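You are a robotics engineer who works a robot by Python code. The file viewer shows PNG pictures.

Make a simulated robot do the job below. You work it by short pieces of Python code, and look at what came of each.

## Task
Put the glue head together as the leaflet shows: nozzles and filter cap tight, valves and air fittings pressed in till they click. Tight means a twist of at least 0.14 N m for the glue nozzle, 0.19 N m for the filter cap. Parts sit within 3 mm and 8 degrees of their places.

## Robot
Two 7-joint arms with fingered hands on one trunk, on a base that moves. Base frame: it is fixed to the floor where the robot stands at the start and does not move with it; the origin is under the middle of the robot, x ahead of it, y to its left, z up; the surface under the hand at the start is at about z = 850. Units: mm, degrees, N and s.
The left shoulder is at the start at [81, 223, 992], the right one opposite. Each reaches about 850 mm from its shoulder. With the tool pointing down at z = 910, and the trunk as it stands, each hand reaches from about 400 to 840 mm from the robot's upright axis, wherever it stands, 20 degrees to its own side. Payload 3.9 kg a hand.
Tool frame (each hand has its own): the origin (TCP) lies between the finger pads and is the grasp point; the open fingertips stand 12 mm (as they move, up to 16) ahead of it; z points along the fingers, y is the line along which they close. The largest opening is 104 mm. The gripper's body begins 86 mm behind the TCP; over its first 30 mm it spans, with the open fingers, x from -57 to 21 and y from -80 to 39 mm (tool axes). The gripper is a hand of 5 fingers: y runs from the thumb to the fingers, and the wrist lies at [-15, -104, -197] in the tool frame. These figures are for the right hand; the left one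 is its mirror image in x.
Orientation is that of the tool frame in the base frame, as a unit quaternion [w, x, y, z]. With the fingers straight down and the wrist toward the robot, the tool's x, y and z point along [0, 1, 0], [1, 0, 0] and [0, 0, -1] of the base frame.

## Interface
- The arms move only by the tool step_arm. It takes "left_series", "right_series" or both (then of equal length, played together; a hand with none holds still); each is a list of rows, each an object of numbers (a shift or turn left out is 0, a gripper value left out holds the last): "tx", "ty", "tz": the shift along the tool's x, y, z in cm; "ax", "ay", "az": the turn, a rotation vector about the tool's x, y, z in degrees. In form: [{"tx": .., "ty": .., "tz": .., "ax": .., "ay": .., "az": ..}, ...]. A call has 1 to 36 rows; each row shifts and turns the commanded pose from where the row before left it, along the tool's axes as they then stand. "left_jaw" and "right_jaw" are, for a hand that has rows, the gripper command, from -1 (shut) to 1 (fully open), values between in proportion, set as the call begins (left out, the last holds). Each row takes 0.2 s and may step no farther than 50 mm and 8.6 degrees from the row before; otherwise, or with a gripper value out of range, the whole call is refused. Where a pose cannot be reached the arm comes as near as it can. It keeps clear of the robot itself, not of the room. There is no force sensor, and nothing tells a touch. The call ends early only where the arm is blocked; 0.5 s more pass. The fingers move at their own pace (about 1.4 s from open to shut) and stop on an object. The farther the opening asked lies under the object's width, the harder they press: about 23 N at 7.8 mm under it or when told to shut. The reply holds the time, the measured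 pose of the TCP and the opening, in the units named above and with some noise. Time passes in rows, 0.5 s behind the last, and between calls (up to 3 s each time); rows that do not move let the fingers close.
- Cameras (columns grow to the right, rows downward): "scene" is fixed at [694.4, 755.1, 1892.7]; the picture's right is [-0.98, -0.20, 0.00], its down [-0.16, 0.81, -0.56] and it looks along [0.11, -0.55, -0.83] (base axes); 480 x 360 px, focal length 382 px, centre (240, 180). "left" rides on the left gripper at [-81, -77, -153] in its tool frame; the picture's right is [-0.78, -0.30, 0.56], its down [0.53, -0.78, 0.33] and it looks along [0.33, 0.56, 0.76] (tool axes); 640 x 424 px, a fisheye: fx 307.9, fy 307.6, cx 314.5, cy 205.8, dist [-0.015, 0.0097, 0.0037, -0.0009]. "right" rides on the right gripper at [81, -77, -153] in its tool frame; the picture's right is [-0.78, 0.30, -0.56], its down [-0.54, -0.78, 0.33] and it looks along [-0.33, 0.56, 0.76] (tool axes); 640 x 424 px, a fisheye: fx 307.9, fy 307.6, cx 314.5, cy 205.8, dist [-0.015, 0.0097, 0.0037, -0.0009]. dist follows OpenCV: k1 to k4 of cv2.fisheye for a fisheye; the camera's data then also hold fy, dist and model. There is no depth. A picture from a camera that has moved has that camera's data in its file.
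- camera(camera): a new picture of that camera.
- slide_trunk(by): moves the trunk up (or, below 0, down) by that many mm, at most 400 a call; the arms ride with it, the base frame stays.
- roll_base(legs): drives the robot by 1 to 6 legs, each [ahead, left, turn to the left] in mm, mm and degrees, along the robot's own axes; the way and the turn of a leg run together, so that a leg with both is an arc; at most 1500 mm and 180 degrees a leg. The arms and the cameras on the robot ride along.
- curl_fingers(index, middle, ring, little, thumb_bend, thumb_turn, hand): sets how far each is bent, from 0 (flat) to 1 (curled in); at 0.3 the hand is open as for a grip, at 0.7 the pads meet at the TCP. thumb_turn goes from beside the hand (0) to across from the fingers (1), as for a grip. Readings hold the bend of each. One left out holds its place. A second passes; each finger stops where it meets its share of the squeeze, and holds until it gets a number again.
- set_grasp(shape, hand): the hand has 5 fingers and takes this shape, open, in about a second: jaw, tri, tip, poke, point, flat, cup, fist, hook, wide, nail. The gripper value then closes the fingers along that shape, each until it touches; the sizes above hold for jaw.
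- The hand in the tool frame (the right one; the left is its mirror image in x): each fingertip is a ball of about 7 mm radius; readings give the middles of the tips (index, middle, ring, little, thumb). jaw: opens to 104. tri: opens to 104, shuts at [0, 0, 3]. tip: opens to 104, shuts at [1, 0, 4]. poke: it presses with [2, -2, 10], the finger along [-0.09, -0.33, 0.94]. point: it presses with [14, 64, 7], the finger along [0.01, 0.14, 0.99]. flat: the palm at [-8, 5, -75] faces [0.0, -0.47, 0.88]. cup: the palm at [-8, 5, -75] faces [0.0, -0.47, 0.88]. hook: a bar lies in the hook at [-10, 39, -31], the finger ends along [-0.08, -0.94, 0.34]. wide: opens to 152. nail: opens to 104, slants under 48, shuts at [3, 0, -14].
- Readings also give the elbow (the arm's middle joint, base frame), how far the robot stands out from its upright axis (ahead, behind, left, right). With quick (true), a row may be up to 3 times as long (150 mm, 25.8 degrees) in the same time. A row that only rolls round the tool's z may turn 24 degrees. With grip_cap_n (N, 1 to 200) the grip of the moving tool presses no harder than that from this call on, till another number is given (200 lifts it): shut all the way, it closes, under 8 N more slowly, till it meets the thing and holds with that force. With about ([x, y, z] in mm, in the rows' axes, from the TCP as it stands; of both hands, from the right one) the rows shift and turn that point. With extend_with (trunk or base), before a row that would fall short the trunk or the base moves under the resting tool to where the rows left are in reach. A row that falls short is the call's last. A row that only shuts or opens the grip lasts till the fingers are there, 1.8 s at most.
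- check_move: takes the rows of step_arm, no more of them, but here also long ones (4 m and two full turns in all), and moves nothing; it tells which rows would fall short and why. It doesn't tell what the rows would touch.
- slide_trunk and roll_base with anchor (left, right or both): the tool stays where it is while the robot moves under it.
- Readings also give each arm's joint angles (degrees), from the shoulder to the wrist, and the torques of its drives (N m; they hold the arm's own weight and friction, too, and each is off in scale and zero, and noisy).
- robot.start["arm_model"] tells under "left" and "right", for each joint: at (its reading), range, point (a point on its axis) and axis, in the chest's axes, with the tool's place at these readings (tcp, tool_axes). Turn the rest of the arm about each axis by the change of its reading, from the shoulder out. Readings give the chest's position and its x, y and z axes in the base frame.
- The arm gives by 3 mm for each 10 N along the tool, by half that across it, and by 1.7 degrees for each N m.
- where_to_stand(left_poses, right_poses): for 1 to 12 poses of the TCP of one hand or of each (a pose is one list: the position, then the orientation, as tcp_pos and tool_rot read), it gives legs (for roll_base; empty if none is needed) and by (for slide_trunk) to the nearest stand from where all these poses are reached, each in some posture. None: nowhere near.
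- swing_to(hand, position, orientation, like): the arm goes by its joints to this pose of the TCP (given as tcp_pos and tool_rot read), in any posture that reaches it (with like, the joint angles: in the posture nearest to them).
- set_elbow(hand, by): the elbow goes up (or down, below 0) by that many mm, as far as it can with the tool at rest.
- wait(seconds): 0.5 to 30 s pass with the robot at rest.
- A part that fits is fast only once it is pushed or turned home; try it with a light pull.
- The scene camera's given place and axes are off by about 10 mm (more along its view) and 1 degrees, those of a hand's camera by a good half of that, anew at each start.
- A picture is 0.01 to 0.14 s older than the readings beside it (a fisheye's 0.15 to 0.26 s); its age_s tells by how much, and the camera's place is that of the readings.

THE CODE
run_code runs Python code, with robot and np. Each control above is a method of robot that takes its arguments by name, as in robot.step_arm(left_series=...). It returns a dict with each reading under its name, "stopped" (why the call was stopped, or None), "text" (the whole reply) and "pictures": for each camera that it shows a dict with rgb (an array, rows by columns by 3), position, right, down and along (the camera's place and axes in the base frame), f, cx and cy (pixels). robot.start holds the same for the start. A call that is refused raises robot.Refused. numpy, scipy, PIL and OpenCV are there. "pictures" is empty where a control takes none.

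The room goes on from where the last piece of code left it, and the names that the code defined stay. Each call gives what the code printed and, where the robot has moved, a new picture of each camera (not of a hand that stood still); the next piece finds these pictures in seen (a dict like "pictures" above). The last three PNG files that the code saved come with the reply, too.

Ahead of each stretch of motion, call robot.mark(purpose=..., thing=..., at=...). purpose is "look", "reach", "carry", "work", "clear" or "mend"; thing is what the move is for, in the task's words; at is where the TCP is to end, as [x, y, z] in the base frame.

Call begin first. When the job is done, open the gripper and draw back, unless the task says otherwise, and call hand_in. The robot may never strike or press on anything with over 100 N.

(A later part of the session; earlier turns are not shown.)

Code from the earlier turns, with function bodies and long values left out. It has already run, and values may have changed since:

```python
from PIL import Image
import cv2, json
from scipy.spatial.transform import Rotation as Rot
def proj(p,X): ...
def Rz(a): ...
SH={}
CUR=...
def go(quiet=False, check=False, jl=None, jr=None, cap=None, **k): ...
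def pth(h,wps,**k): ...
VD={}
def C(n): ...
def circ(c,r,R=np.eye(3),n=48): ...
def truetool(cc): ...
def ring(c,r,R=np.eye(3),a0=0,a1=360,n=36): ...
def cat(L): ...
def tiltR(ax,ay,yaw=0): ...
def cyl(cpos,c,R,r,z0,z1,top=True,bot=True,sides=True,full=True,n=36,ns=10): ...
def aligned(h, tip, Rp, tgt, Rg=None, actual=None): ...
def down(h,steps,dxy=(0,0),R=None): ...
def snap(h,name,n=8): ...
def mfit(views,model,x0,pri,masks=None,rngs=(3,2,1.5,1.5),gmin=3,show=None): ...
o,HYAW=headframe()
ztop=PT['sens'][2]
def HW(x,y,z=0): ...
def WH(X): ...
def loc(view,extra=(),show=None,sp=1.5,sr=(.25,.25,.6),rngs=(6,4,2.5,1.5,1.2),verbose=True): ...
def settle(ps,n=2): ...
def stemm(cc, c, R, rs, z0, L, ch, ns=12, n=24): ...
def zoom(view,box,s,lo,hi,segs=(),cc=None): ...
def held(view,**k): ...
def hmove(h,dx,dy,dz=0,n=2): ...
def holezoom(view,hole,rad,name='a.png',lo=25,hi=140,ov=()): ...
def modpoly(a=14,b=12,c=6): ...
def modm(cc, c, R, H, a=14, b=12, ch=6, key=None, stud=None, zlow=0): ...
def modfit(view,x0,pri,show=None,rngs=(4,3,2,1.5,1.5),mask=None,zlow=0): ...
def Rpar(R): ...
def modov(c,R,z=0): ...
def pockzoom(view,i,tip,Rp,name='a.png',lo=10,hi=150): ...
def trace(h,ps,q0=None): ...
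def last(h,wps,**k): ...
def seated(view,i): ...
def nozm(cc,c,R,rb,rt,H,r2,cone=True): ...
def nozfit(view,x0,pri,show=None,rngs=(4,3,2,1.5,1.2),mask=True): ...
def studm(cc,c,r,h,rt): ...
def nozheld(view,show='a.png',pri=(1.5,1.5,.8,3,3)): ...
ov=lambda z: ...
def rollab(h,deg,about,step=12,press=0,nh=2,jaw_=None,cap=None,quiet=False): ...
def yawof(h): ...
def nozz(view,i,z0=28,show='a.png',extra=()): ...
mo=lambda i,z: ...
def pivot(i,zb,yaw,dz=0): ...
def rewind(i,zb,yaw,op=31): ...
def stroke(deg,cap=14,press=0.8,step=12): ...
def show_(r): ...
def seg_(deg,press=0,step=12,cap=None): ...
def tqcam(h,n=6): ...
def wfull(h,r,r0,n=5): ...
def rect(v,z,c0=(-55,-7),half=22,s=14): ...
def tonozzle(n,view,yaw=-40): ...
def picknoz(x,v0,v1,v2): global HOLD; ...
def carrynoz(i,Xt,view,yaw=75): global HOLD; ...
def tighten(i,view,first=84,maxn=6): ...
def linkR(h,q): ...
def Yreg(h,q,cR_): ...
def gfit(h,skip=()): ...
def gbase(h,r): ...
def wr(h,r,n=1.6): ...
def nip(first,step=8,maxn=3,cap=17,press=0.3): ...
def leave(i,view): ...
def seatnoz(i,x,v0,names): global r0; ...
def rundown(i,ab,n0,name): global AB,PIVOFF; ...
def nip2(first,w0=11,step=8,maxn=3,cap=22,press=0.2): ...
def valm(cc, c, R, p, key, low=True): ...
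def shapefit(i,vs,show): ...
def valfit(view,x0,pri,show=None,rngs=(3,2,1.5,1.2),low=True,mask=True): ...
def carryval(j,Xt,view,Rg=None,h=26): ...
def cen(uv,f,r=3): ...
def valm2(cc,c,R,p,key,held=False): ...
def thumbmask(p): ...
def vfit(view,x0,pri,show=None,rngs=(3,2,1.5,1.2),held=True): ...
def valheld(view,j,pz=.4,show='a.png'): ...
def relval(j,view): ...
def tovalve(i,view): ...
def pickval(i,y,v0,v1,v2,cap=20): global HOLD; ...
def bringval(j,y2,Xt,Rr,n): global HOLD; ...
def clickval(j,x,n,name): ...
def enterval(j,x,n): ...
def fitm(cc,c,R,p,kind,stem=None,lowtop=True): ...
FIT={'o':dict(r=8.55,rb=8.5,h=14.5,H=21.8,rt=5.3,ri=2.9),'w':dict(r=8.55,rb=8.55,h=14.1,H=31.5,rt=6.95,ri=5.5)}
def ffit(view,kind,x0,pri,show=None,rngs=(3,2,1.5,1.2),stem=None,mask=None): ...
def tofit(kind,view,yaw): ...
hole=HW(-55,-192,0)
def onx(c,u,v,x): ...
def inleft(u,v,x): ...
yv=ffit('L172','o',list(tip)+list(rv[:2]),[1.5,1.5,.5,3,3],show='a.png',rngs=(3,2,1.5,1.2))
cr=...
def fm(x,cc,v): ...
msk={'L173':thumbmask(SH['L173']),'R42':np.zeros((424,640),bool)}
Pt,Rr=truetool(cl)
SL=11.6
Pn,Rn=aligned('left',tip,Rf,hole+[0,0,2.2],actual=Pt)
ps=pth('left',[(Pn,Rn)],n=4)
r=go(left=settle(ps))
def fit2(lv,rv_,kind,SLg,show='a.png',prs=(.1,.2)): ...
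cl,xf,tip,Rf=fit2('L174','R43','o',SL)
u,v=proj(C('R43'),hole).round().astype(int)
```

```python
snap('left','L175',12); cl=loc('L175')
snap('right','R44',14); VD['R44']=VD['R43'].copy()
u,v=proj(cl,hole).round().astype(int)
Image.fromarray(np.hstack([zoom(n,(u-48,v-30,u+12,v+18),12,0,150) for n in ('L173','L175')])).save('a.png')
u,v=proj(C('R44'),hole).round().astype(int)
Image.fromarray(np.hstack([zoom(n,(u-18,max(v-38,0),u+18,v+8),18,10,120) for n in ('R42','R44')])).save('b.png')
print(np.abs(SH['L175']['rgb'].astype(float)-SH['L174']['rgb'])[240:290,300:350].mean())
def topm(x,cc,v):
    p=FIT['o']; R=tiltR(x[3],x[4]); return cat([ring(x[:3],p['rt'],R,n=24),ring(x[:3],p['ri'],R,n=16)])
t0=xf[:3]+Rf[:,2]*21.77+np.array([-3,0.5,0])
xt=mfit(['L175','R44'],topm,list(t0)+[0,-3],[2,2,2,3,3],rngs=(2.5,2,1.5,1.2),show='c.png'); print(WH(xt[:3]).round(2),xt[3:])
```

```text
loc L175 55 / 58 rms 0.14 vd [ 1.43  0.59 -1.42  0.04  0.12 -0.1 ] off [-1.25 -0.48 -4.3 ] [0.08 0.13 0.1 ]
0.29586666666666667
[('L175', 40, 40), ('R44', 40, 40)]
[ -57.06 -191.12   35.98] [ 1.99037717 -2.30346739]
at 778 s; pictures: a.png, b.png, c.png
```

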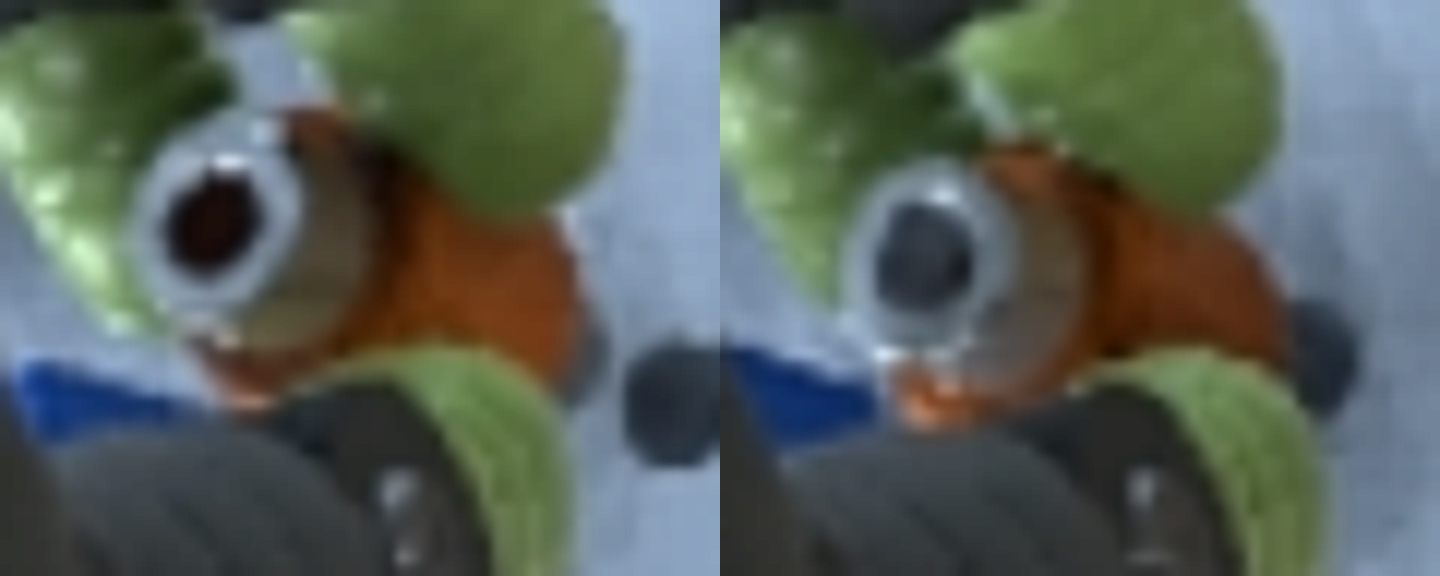

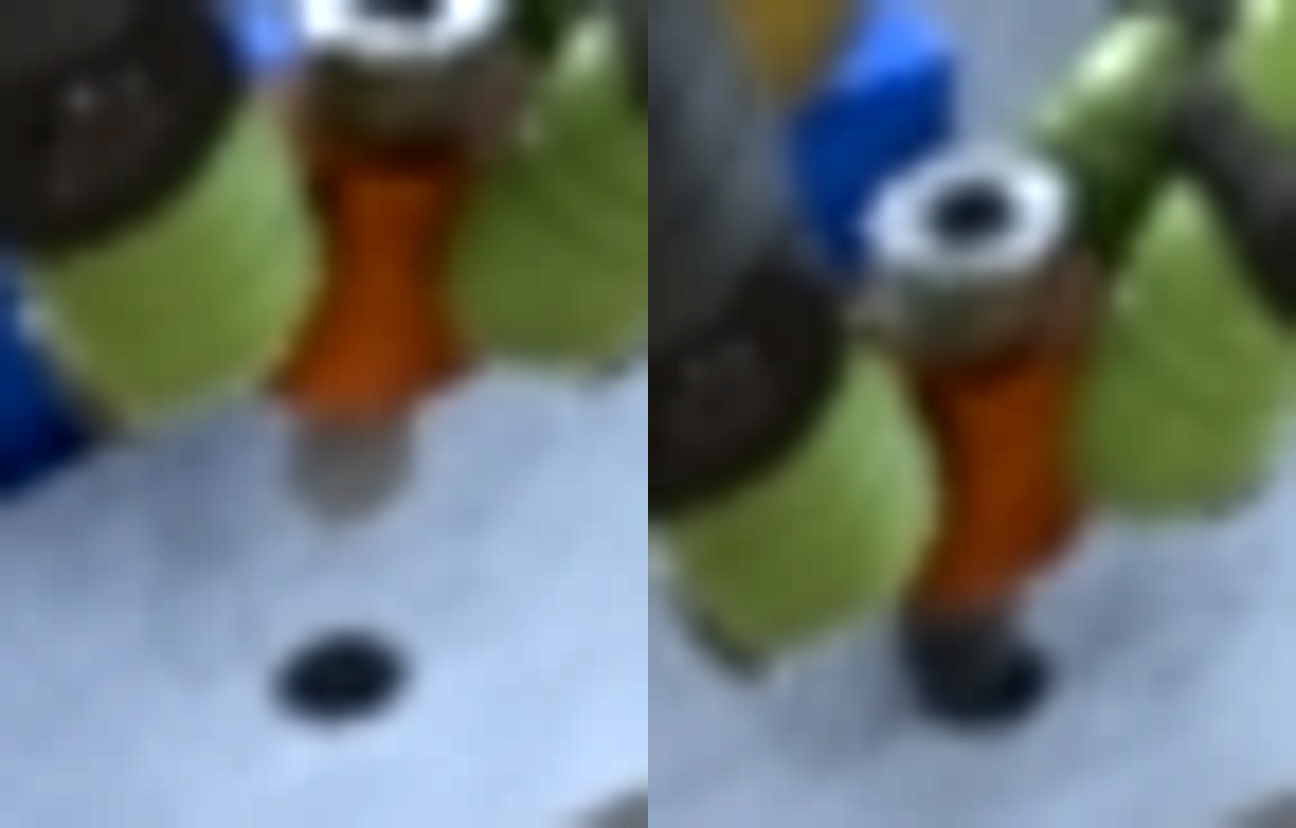

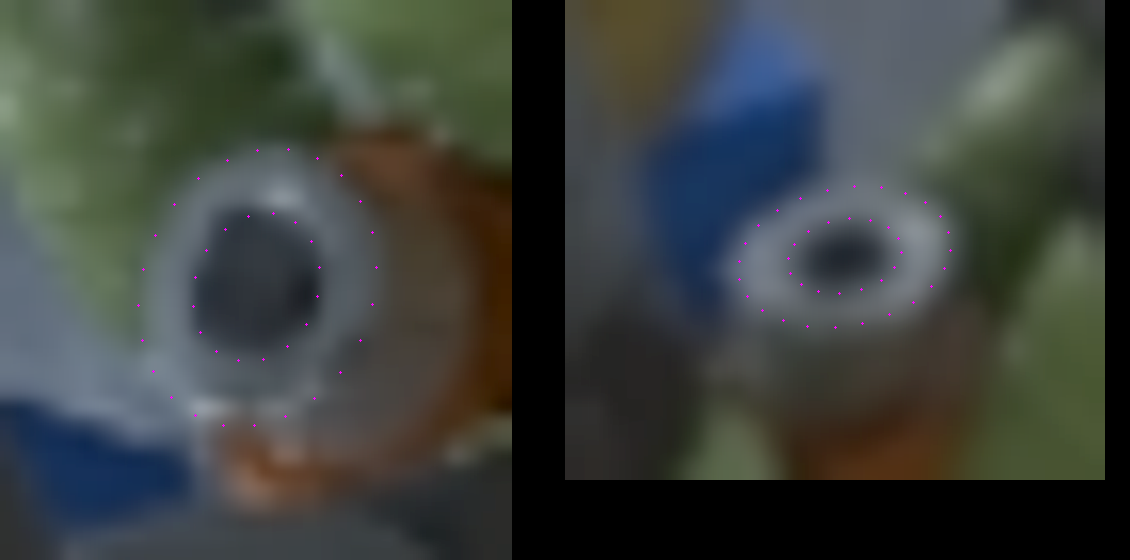

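```python
def fm2(x,cc,v,stemtip=False):
    c0=x[:3]; R=tiltR(x[3],x[4]); p=FIT['o']; vv=R.T@(cc['position']-c0); az=np.degrees(np.arctan2(vv[1],vv[0]))
    L=[ring(c0+R[:,2]*p['H'],p['rt'],R,n=24),ring(c0+R[:,2]*p['H'],p['ri'],R,n=16)]
    if v[0]=='L': L+=[ring(c0,x[5],R,az-10,az+55,12) if SG>0 else ring(c0,x[5],R,az-55,az+10,12)]
    else:
        L+=[ring(c0,x[5],R,az-50,az+50,14)]
        L+=cyl(cc['position'],c0,R,3.8,-9.5,-7,top=False,bot=False,ns=3)
    return cat(L)
for SG in (1,):
    x0=list(HW(-54.42,-192.14,27.28))+[-0.38,2.93,8.5]
    xa=mfit(['L173','R42'],fm2,x0,[1,1,.5,3,3,.01],rngs=(1.5,1.2,1.0),show='a.png'); Ra=tiltR(xa[3],xa[4]); print(WH(xa[:3]).round(2),xa[3:].round(2),'tip',WH(xa[:3]-Ra[:,2]*SL).round(2))
    x0=list(HW(-56.6,-191.1,14.3))+[0,-1,8.5]
    xb=mfit(['L175','R44'],fm2,x0,[1,1,.5,3,3,.01],rngs=(2,1.5,1.2,1.0),show='b.png'); Rb=tiltR(xb[3],xb[4]); print(WH(xb[:3]).round(2),xb[3:].round(2),'tip',WH(xb[:3]-Rb[:,2]*SL).round(2))
```

```text
[('L173', 52, 52), ('R42', 38, 38)]
[ -54.56 -192.03   27.06] [-0.33  3.49  8.5 ] tip [ -55.24 -192.23   15.48]
[('L175', 50, 50), ('R44', 60, 60)]
[ -56.34 -190.52   14.34] [ 1.36 -2.32  8.5 ] tip [ -55.93 -190.16    2.76]
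at 778 s; pictures: a.png, b.png
```

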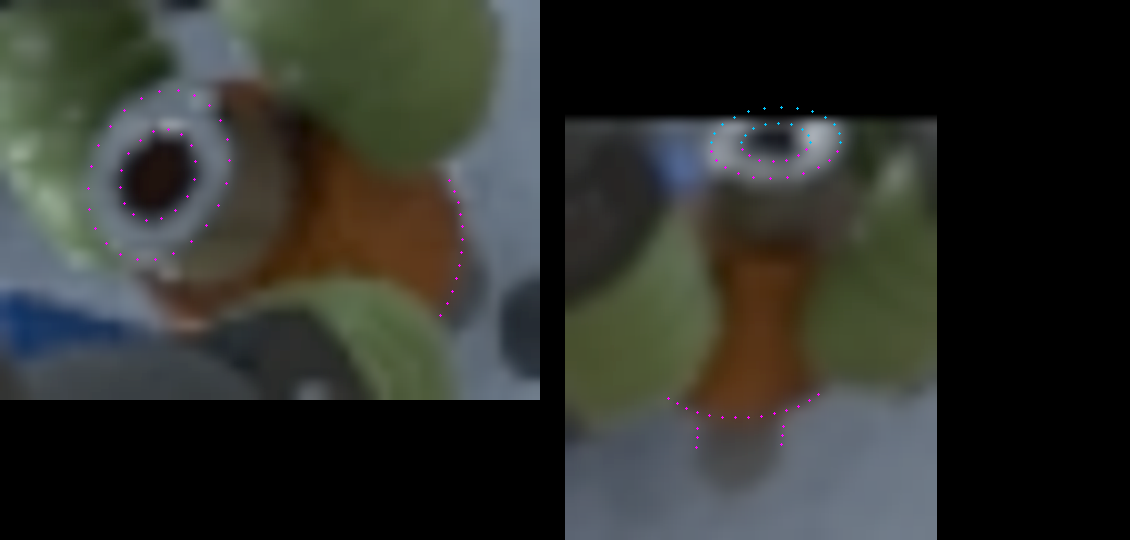

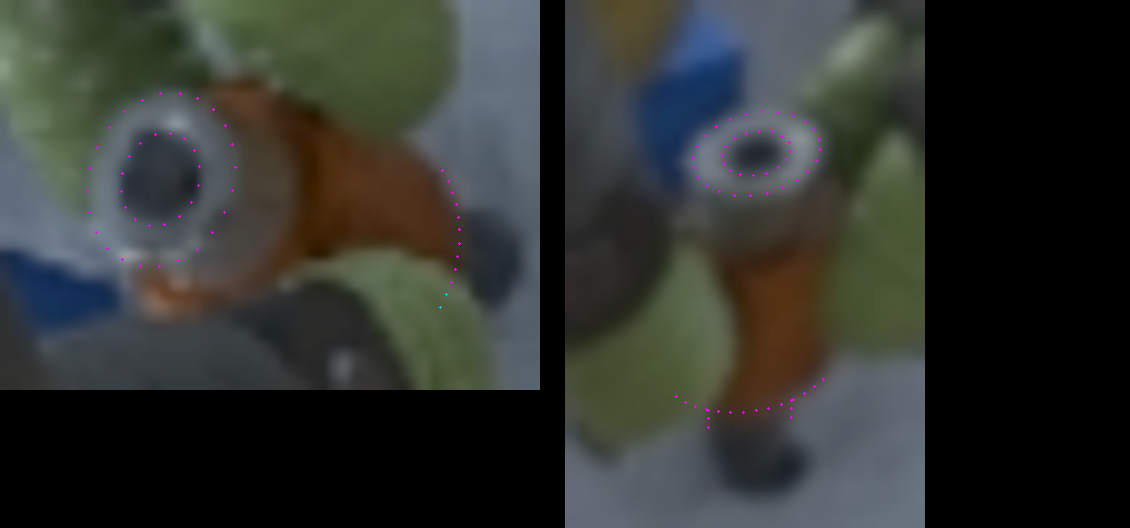

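```python
for n in ('R42','R43','R44'):
    cc=C(n); print(n,cc['position'].round(2),proj(cc,hole).round(2),proj(cc,HW(0,-192,0)).round(2))
g=lambda n: cv2.cvtColor(SH[n]['rgb'],cv2.COLOR_RGB2GRAY).astype(np.float32)
for box in ((30,50,170,200),(100,0,260,100),(200,20,400,200)):
    print(cv2.phaseCorrelate(g('R42')[box[1]:box[3],box[0]:box[2]],g('R44')[box[1]:box[3],box[0]:box[2]]))
def usepose(view,src):
    cc=C(src)
    for k in ('position','right','down','along'): SH[view][k]=np.array(cc[k])
    VD[view]=np.zeros(6)
usepose('R44','R42')
VD.pop('L175'); cl=loc('L175',sp=0.4)
x0=list(HW(-56.6,-191.1,14.8))+[0,-1,8.5]
xb=mfit(['L175','R44'],fm2,x0,[1,1,.5,3,3,.01],rngs=(2,1.5,1.2,1.0),show='b.png'); Rb=tiltR(xb[3],xb[4]); print(WH(xb[:3]).round(2),xb[3:].round(2),'tip',WH(xb[:3]-Rb[:,2]*SL).round(2))
Pt,Rr=truetool(cl); print('in tool',(Rr.T@(xb[:3]-Pt)).round(2))
u,v=proj(C('R44'),hole).round().astype(int)
A,_=fm(np.r_[xb[:5],3.8,SL],C('R44'),'R44')
Image.fromarray(np.hstack([zoom('R44',(u-14,v-16,u+14,v+8),26,20,90),zoom('R44',(u-14,v-16,u+14,v+8),26,20,90,[circ(hole,4.15),circ(xb[:3]-Rb[:,2]*SL,3.6),circ(xb[:3],8.5)])])).save('c.png')
```

```text
R42 [ 650.1  -310.99 1146.61] [88.38 39.29] [128.53  20.12]
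R43 [ 652.07 -311.9  1146.85] [88.38 39.63] [128.65  20.28]
R44 [ 652.07 -311.9  1146.85] [88.38 39.63] [128.65  20.28]
((-0.05804978064553268, 0.2933463388897053), 1.0157893259436996)
((-0.026608653873822163, 0.2643937208270586), 0.8606870341300964)
((-0.20043574086220417, 0.15931441712299943), 1.0308508182101779)
loc L175 56 / 57 rms 0.15 vd [ 0.46  0.14 -0.41  0.08  0.01 -0.13] off [-1.89 -0.86 -3.04] [0.12 0.03 0.07]
[('L175', 52, 52), ('R44', 45, 45)]
[ -54.46 -190.59   14.36] [-0.22 -6.37  8.5 ] tip [ -53.19 -190.4     2.83]
in tool [ 1.7   0.32 12.66]
at 778 s; pictures: b.png, c.png
```

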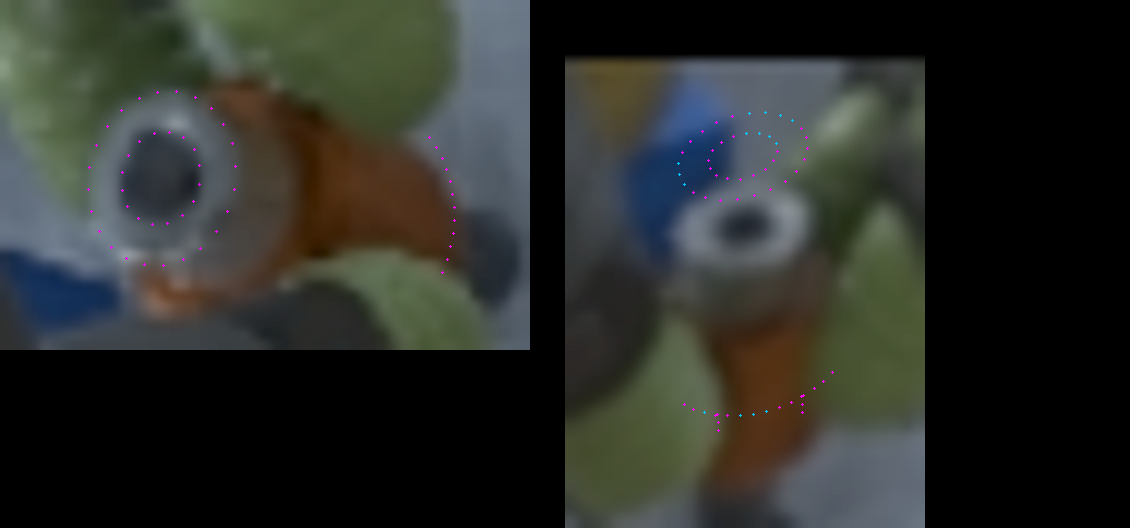

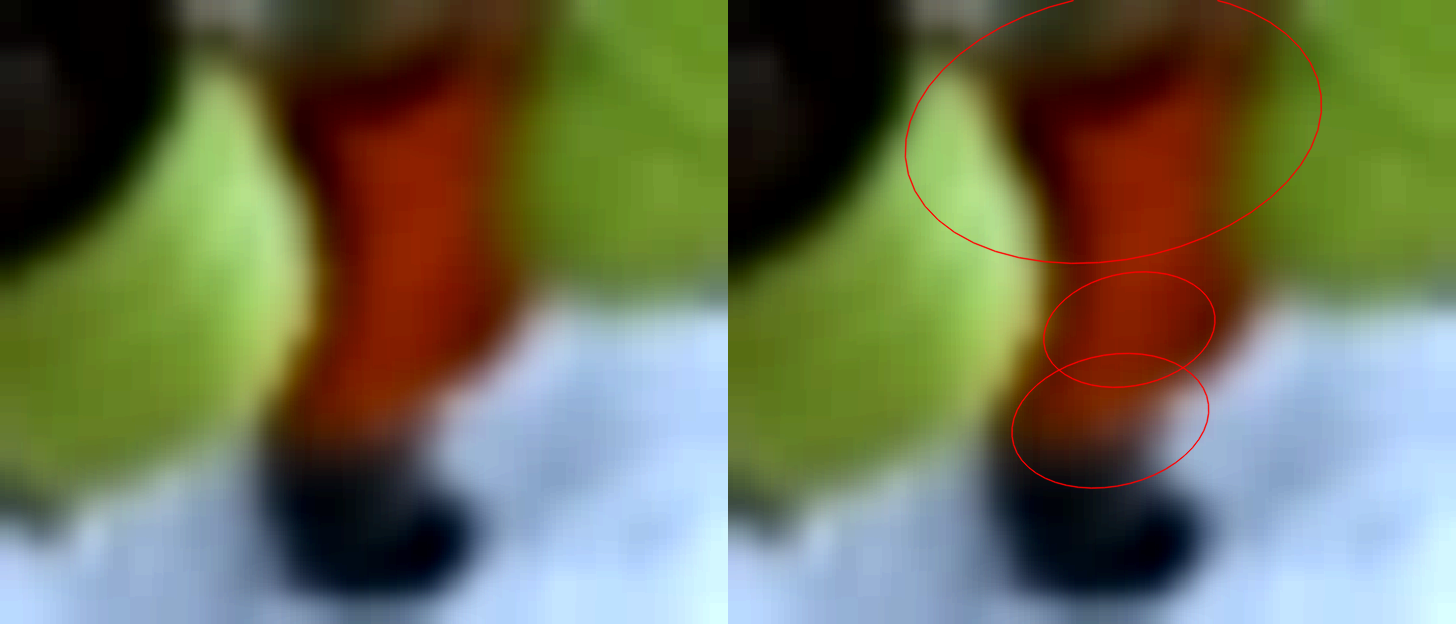

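```python
def usepose(view,src):
    for k in ('position','right','down','along'): SH[view][k]=np.array(SH[src][k])
    VD[view]=VD[src].copy()
    g=lambda n: cv2.cvtColor(SH[n]['rgb'],cv2.COLOR_RGB2GRAY).astype(np.float32)[45:200,20:170]
    (du,dv),_=cv2.phaseCorrelate(g(src),g(view)); SH[view]['cx']=SH[src]['cx']+du; SH[view]['cy']=SH[src]['cy']+dv; print('shift',round(du,2),round(dv,2))
usepose('R44','R42')
x0=list(HW(-56.6,-191.1,14.8))+[0,-1,8.5]
xb=mfit(['L175','R44'],fm2,x0,[1,1,.5,3,3,.01],rngs=(2,1.5,1.2,1.0),show='b.png'); Rb=tiltR(xb[3],xb[4]); print(WH(xb[:3]).round(2),xb[3:].round(2),'tip',WH(xb[:3]-Rb[:,2]*SL).round(2))
Pt,Rr=truetool(cl); print('in tool',(Rr.T@(xb[:3]-Pt)).round(2))
u,v=proj(C('R44'),hole).round().astype(int)
Image.fromarray(np.hstack([zoom('R44',(u-14,v-16,u+14,v+8),26,20,90),zoom('R44',(u-14,v-16,u+14,v+8),26,20,90,[circ(hole,4.15),circ(xb[:3]-Rb[:,2]*SL,3.6),circ(xb[:3],8.5)])])).save('c.png')
```

```text
shift -0.07 0.31
[('L175', 50, 50), ('R44', 60, 60)]
[ -56.2  -190.42   14.38] [ 1.14 -2.46  8.5 ] tip [ -55.75 -190.1     2.79]
in tool [ 1.88 -1.41 12.55]
at 778 s; pictures: b.png, c.png
```

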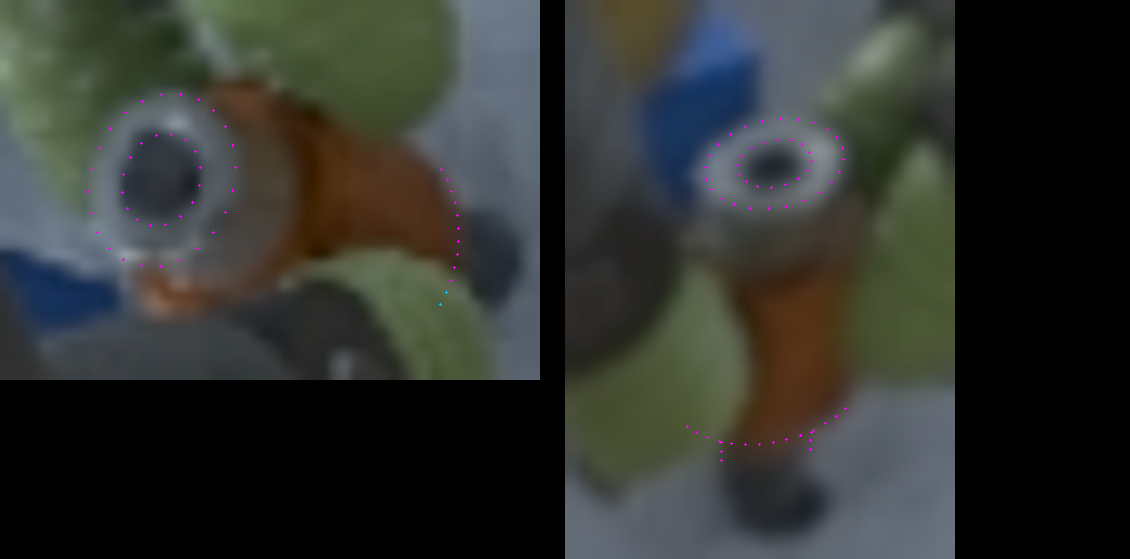

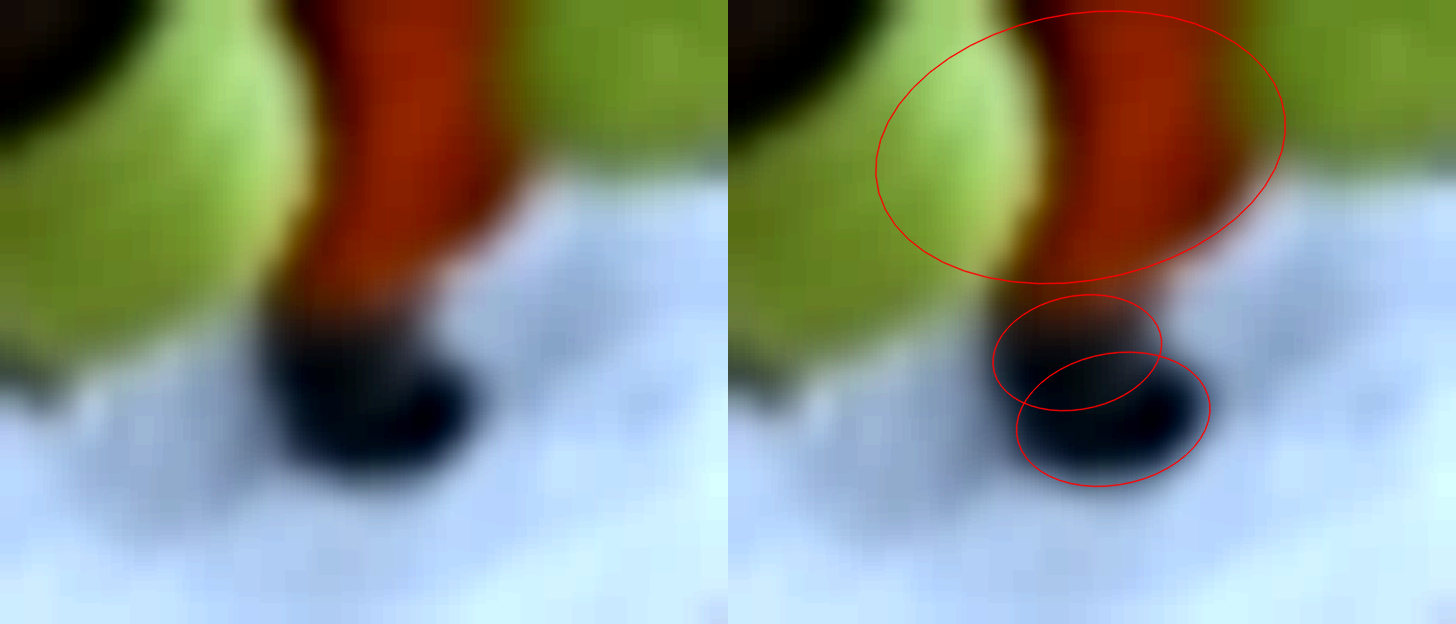

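```python
tip=xb[:3]-Rb[:,2]*SL; HOLD=(cl,tip.copy(),Rb.copy())
robot.mark(purpose='carry',thing='orange air fitting',at=(CUR['left'][0]-[0,0,14]).round().tolist())
r=go(left=hmove('left',0.6,-1.5,-0.6)); print(r['left_fingertips'],wr('left',r).round(2))
def fit3(lv,rv_,model=None,SLg=None,rs=3.6):
    SLg=SLg or SL
    c,tip,Rp=held(lv,sp=0.5); c0=tip+Rp[:,2]*SLg
    snap('right',rv_,12); usepose(rv_,'R42')
    t=Rot.from_matrix(Rp).as_rotvec(degrees=True)
    x=mfit([lv,rv_],model or fm2,list(c0)+list(t[:2])+[8.5],[1,1,.5,3,3,.01],rngs=(2.5,1.5,1.2,1.0),show='a.png'); R=tiltR(x[3],x[4]); tp=x[:3]-R[:,2]*SLg
    Pt,Rr=truetool(c); print('fit',WH(x[:3]).round(2),x[3:].round(2),'tip',WH(tp).round(2),'in tool',(Rr.T@(x[:3]-Pt)).round(2))
    u,v=proj(C(rv_),hole).round().astype(int); ov=[circ(hole,4.15),circ(tp,rs),circ(x[:3],8.5)]
    top=np.hstack([zoom(rv_,(u-14,v-14,u+14,v+8),24,20,100),zoom(rv_,(u-14,v-14,u+14,v+8),24,20,100,ov)])
    u,v=proj(c,hole).round().astype(int)
    bot=np.hstack([zoom(lv,(u-18,v-13,u+10,v+9),24,20,120),zoom(lv,(u-18,v-13,u+10,v+9),24,20,120,ov)])
    Image.fromarray(np.vstack([top,bot])).save('b.png'); return c,x,tp,R
cl,xb,tip,Rb=fit3('L176','R45')
```

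```text
left P [ 834.8 -115.   931.6] err [-2.1 -2.1 -2.6] rerr [ 0.1 -0.1  0.2] w 7.1 q [103.4, 19.8, -112.6, 104.8, 53.1, -68.9, 96.0] tq [14.83, 0.73, 5.91, -0.99, -0.8, -0.06, 0.03] elb [707.7, 203.2, 1226.5]
t 778.6 stopped None chest [314.4, -58.9, 1176.0]
[[-9.7, 6.2, 3.3], [8.7, 10.2, 4.2], [24.8, -4.5, -64.5], [37.4, -5.7, -70.3], [-1.3, -13.7, 3.2]] [-0.24 -0.19 -1.2  -0.02]
loc L176 53 / 54 rms 0.16 vd [ 0.71  0.38  0.03  0.11 -0.09  0.03] off [-0.98 -1.64 -2.5 ] [ 0.14 -0.15  0.09]
tip [ -54.05 -192.18    2.74] tilt [ 1.4 -2.5 10.5]
shift -0.12 0.23
[('L176', 52, 52), ('R45', 59, 59)]
fit [ -54.4  -192.92   13.95] [-1.08 -1.7   8.5 ] tip [ -54.03 -193.07    2.36] in tool [ 1.47 -1.3  12.92]
at 779 s; pictures: scene, a.png, b.png
```

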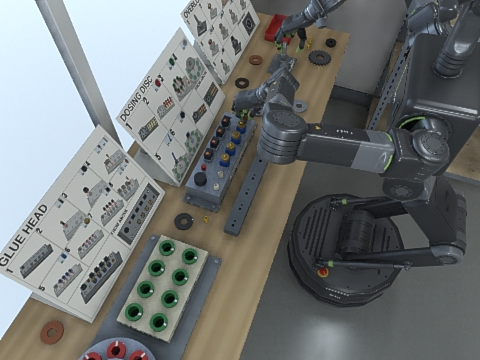

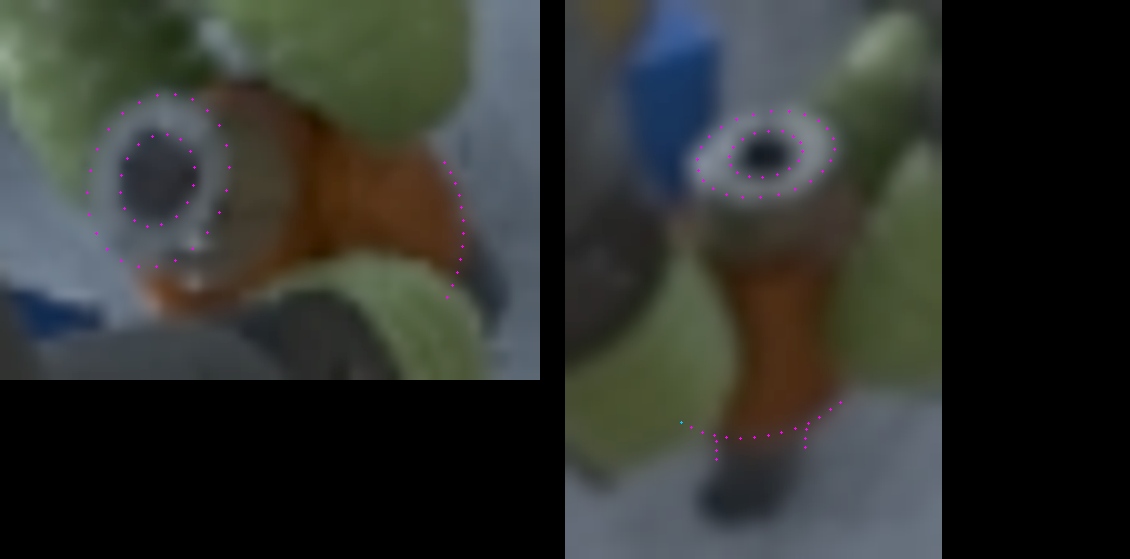

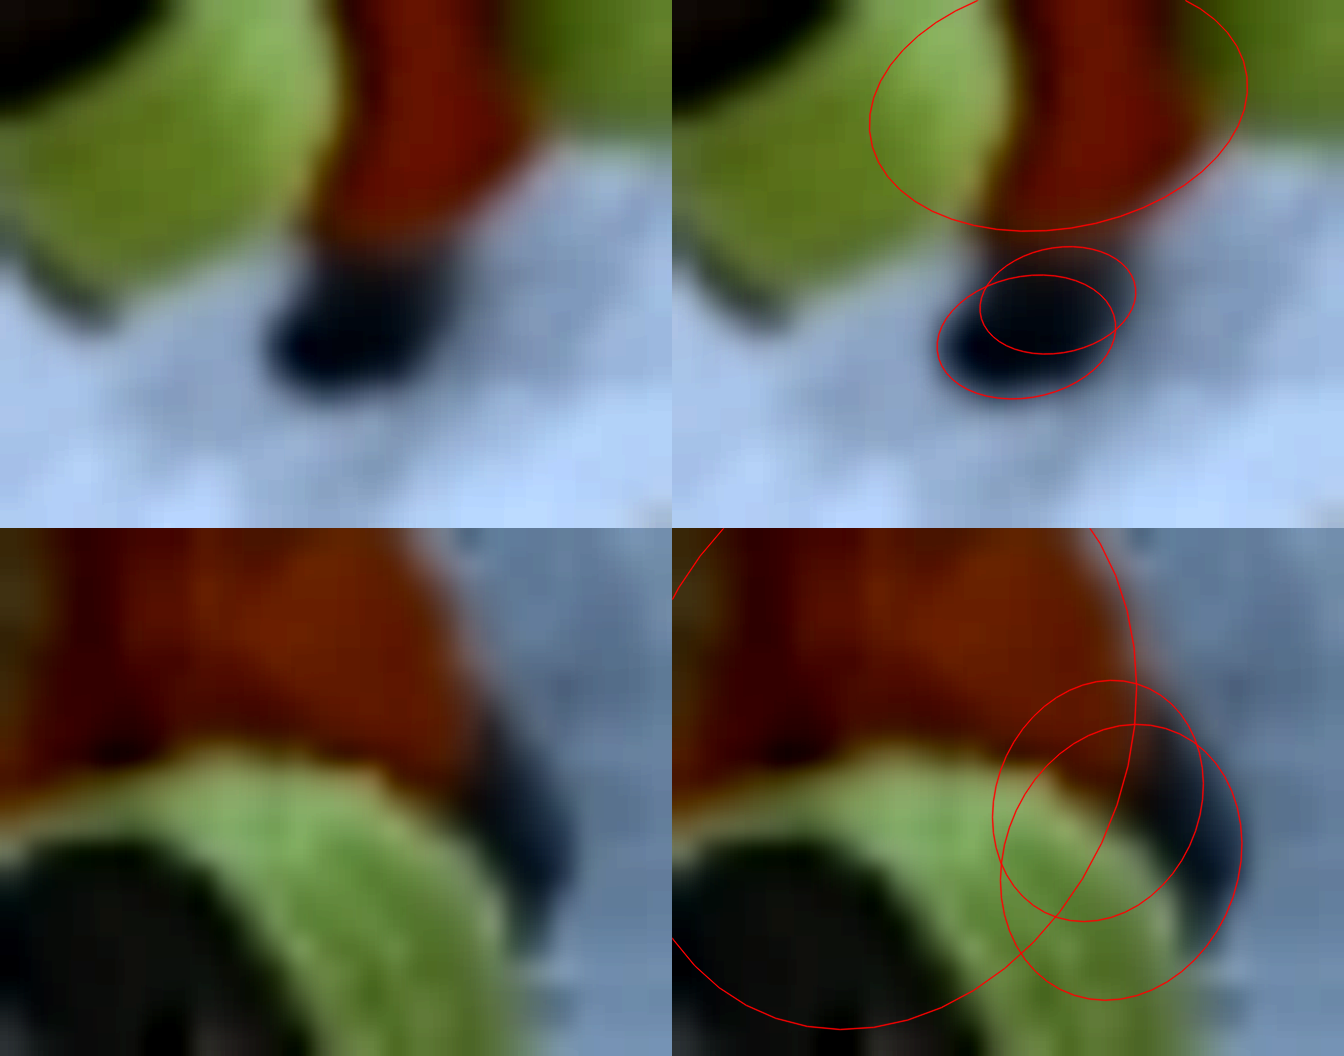

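```python
HOLD=(cl,tip.copy(),Rb.copy())
r=go(left=hmove('left',-0.6,0.55,-1.1)); print(r['left_fingertips'],wr('left',r).round(2))
cl,xb,tip,Rb=fit3('L177','R46')
```

```text
left P [ 833.6 -113.9  930.5] err [-2.8 -1.6 -2.6] rerr [ 0.1 -0.1  0.2] w 7.0 q [103.3, 19.9, -112.7, 105.0, 52.8, -69.0, 96.2] tq [15.29, 0.43, 6.05, -1.23, -0.7, -0.08, -0.04] elb [707.8, 203.1, 1227.6]
t 779.3 stopped None chest [314.4, -58.8, 1176.0]
[[-9.7, 6.2, 3.3], [8.7, 10.2, 4.2], [24.8, -4.5, -64.5], [37.4, -5.7, -70.3], [0.0, -13.7, 3.1]] [-0.5   0.05 -0.54  0.04]
loc L177 54 / 54 rms 0.17 vd [ 0.58  0.32 -0.02  0.04 -0.07 -0.17] off [-1.34 -1.58 -2.5 ] [ 0.08 -0.24  0.  ]
tip [ -54.94 -192.54    1.25] tilt [-1.  -1.9 10.4]
shift -0.1 0.28
[('L177', 52, 52), ('R46', 59, 59)]
fit [ -55.18 -191.95   12.8 ] [-0.86 -1.1   8.5 ] tip [ -54.93 -192.08    1.2 ] in tool [ 1.9  -1.15 12.98]
at 779 s; pictures: scene, a.png, b.png
```

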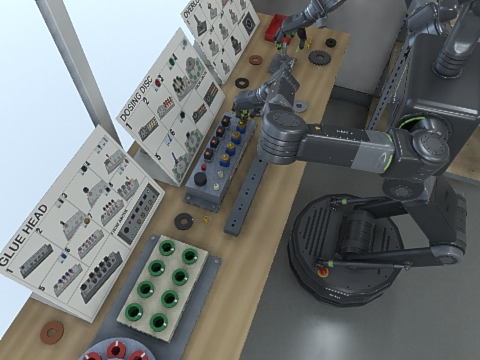

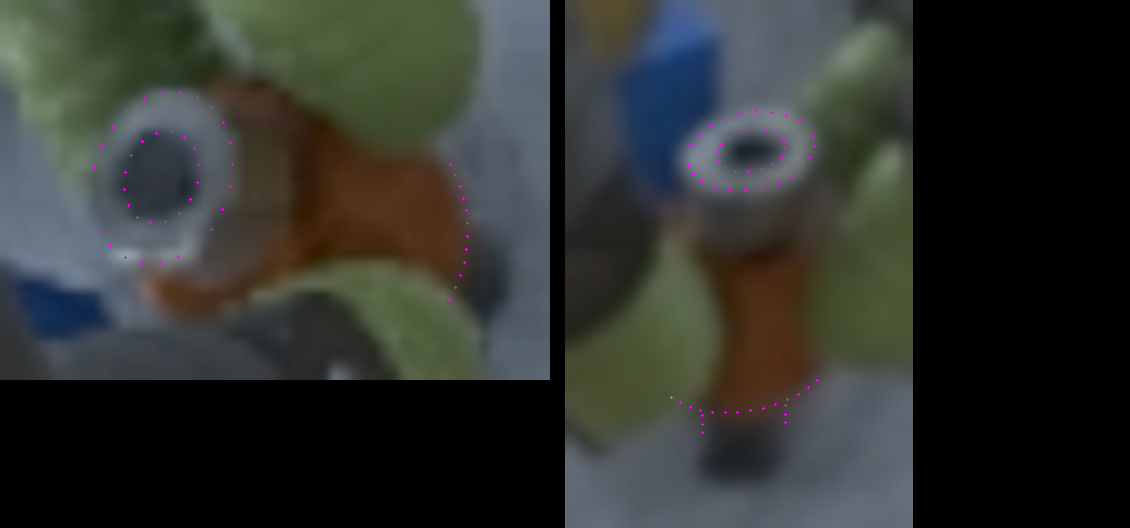

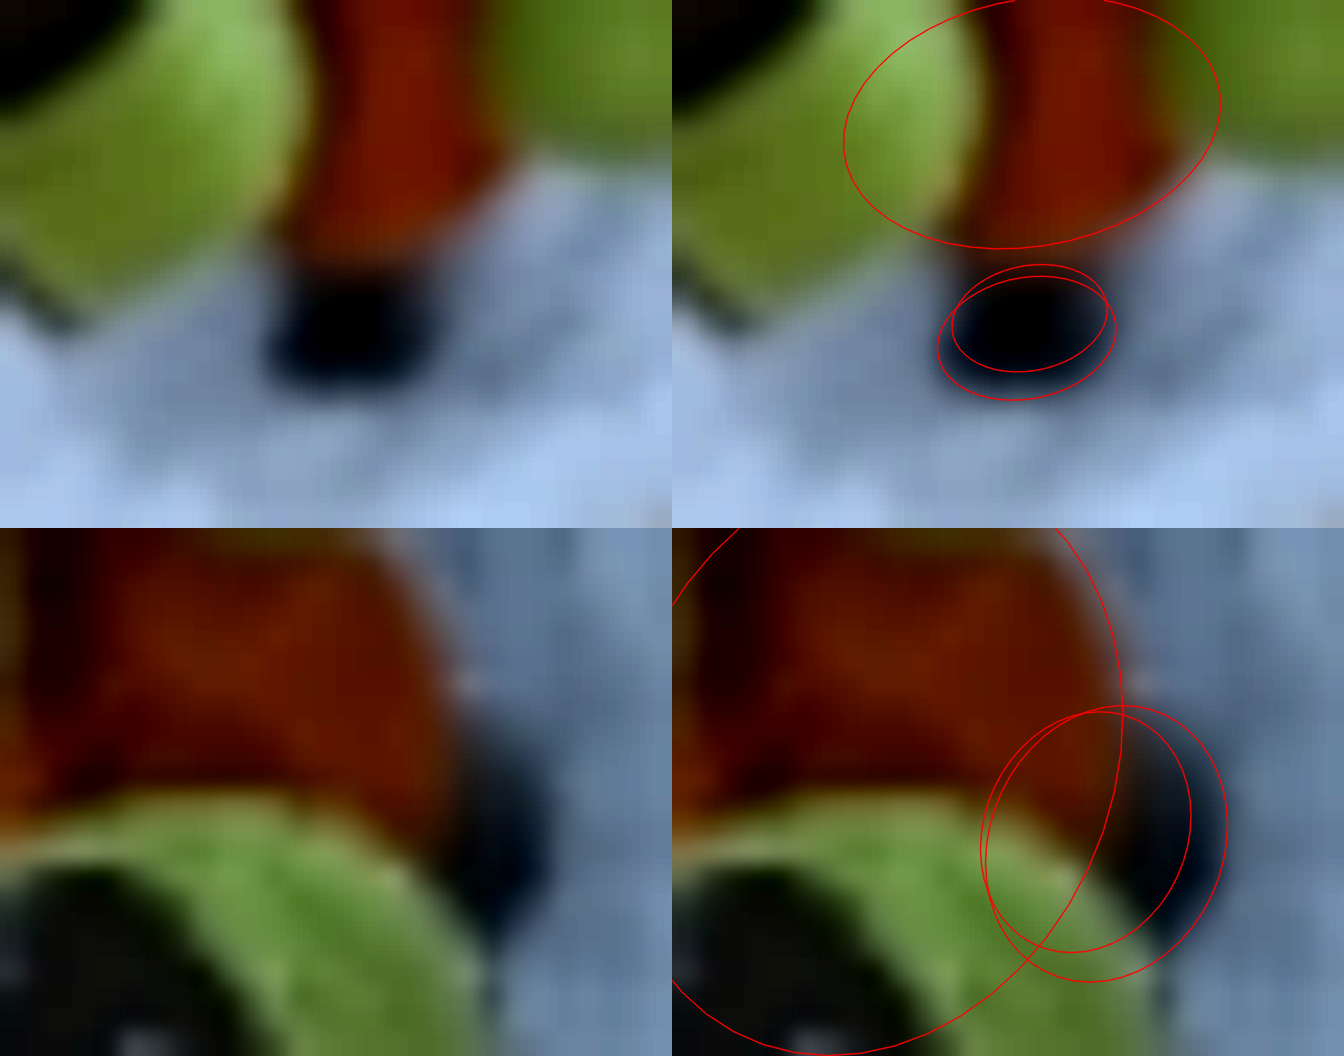

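```python
HOLD=(cl,tip.copy(),Rb.copy())
robot.mark(purpose='carry',thing='orange air fitting',at=(CUR['left'][0]-[0,0,13]).round().tolist())
r=go(left=settle(down('left',[1.2,1.4,1.6,1.6]))); print(r['left_fingertips'],wr('left',r).round(2))
cl,xb,tip,Rb=fit3('L178','R47')
```

```text
left P [ 834.3 -113.9  925.8] err [-2.1 -1.6 -1.5] rerr [-0.1 -0.3  0.1] w 6.7 q [102.8, 19.9, -112.9, 105.1, 52.1, -68.9, 96.6] tq [13.19, 0.98, 4.73, -0.67, -0.27, -0.26, -0.08] elb [705.5, 202.8, 1226.2]
t 780.7 stopped None chest [314.0, -59.0, 1176.0]
[[-9.7, 6.2, 3.3], [8.8, 11.5, 4.2], [24.8, -4.5, -64.5], [37.4, -5.7, -70.3], [-0.3, -13.6, 3.0]] [-1.44  1.04 -3.63  0.02]
loc L178 44 / 47 rms 0.16 vd [ 0.74  0.22  0.02  0.1  -0.12 -0.13] off [-1.69 -1.21 -1.47] [ 0.13 -0.25 -0.01]
tip [ -55.34 -191.75   -3.56] tilt [-0.7 -1.2 10.5]
shift -0.1 0.08
[('L178', 52, 52), ('R47', 60, 60)]
fit [ -55.78 -191.92    8.77] [-2.61  0.01  8.5 ] tip [ -55.69 -192.44   -2.81] in tool [ 1.63 -1.3  12.23]
at 781 s; pictures: scene, left, a.png, b.png
```

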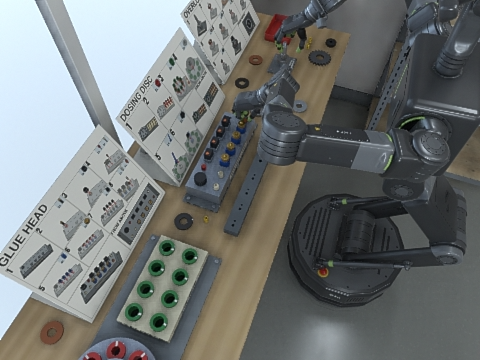

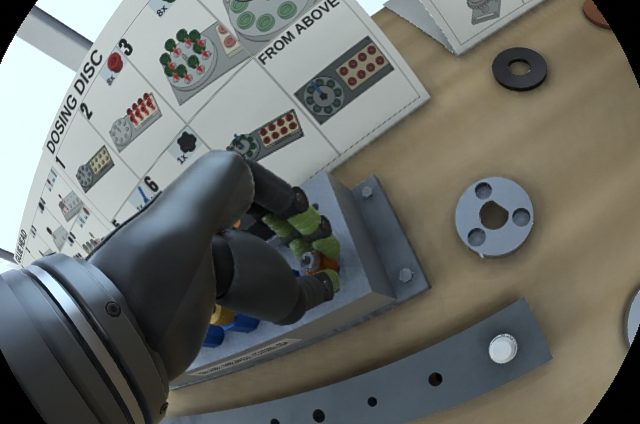

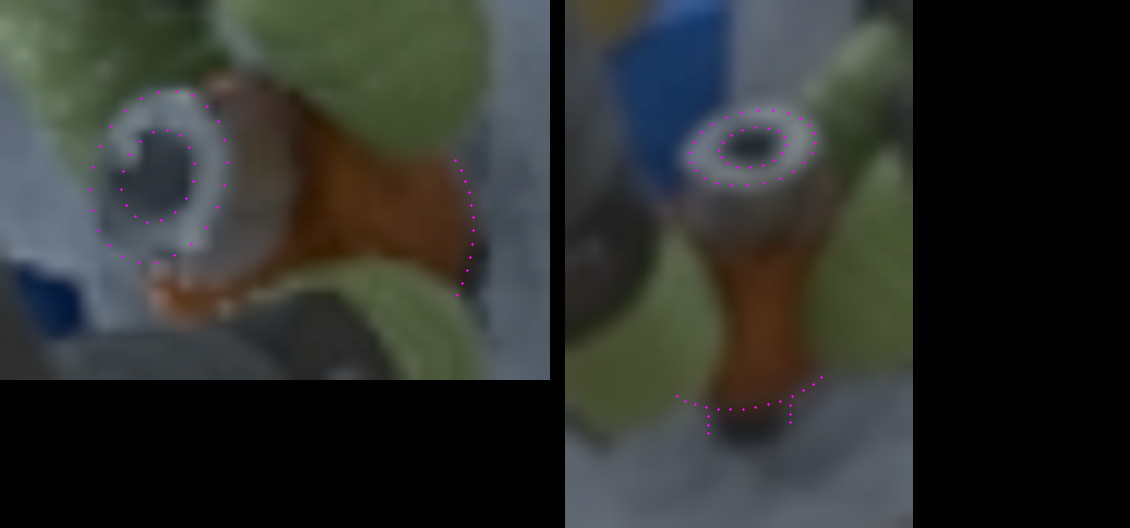

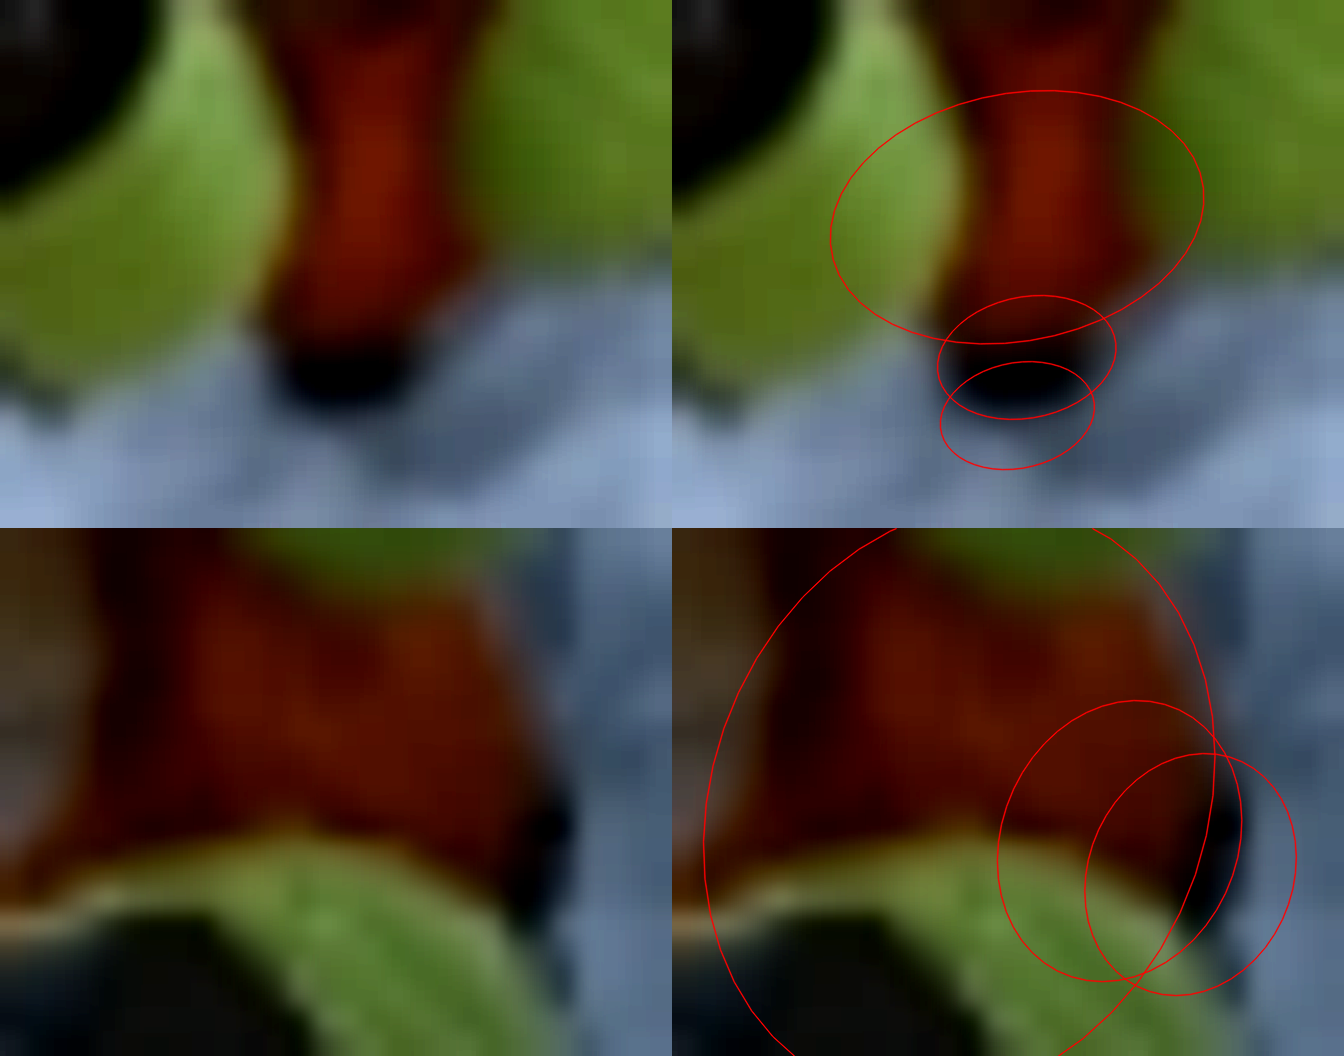

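```python
HOLD=(cl,tip.copy(),Rb.copy())
robot.mark(purpose='work',thing='orange air fitting',at=(CUR['left'][0]-[0,0,10]).round().tolist())
d=Rz(HYAW)@[0.3,-0.4,0]
r=go(left=settle(down('left',[2,2,2,2],dxy=d[:2]))); print(r['left_fingertips'],wr('left',r).round(2))
def topfit(lv,rv_,kind='o',show='a.png'):
    c,tip,Rp=held(lv,sp=0.5); p=FIT[kind]
    snap('right',rv_,12); usepose(rv_,'R42'); t=Rot.from_matrix(Rp).as_rotvec(degrees=True)
    t0=tip+Rp[:,2]*(SL+p['H'])
    x=mfit([lv,rv_],topm,list(t0)+list(t[:2]),[1.5,1.5,2,2,2],rngs=(2.5,2,1.5,1.2),show=show); Pt,Rr=truetool(c)
    print('top',WH(x[:3]).round(2),'gap',round(x[2]-ztop-p['H'],2),'underside in tool z',round(Pt[2]-(x[2]-p['H']),2)); return c,x
cl,xt=topfit('L179','R48')
```

```text
left P [ 834.  -115.6  920.8] err [-2.6 -2.9  1.5] rerr [-0.  -0.4  0.1] w 6.8 q [102.0, 19.6, -113.0, 104.6, 51.3, -68.8, 96.8] tq [10.7, 0.32, 2.87, -0.73, 0.22, -0.03, -0.09] elb [706.1, 199.6, 1222.3]
t 782.2 stopped None chest [312.9, -59.6, 1176.0]
[[-9.1, 5.2, 3.2], [8.8, 11.5, 4.2], [24.8, -4.5, -64.5], [37.4, -5.7, -70.3], [1.0, -13.5, 2.9]] [ -0.22  -0.07 -10.14   0.01]
loc L179 36 / 42 rms 0.11 vd [ 0.8   0.3  -0.11  0.23 -0.09  0.06] off [-1.53 -1.92  2.12] [ 0.13 -0.41  0.07]
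tip [ -55.04 -193.5    -7.22] tilt [-2.6 -0.4 10.5]
shift 0.53 -0.14
[('L179', 40, 40), ('R48', 40, 40)]
top [ -54.4  -191.95   25.84] gap 4.08 underside in tool z 12.54
at 782 s; pictures: scene, left, a.png
```

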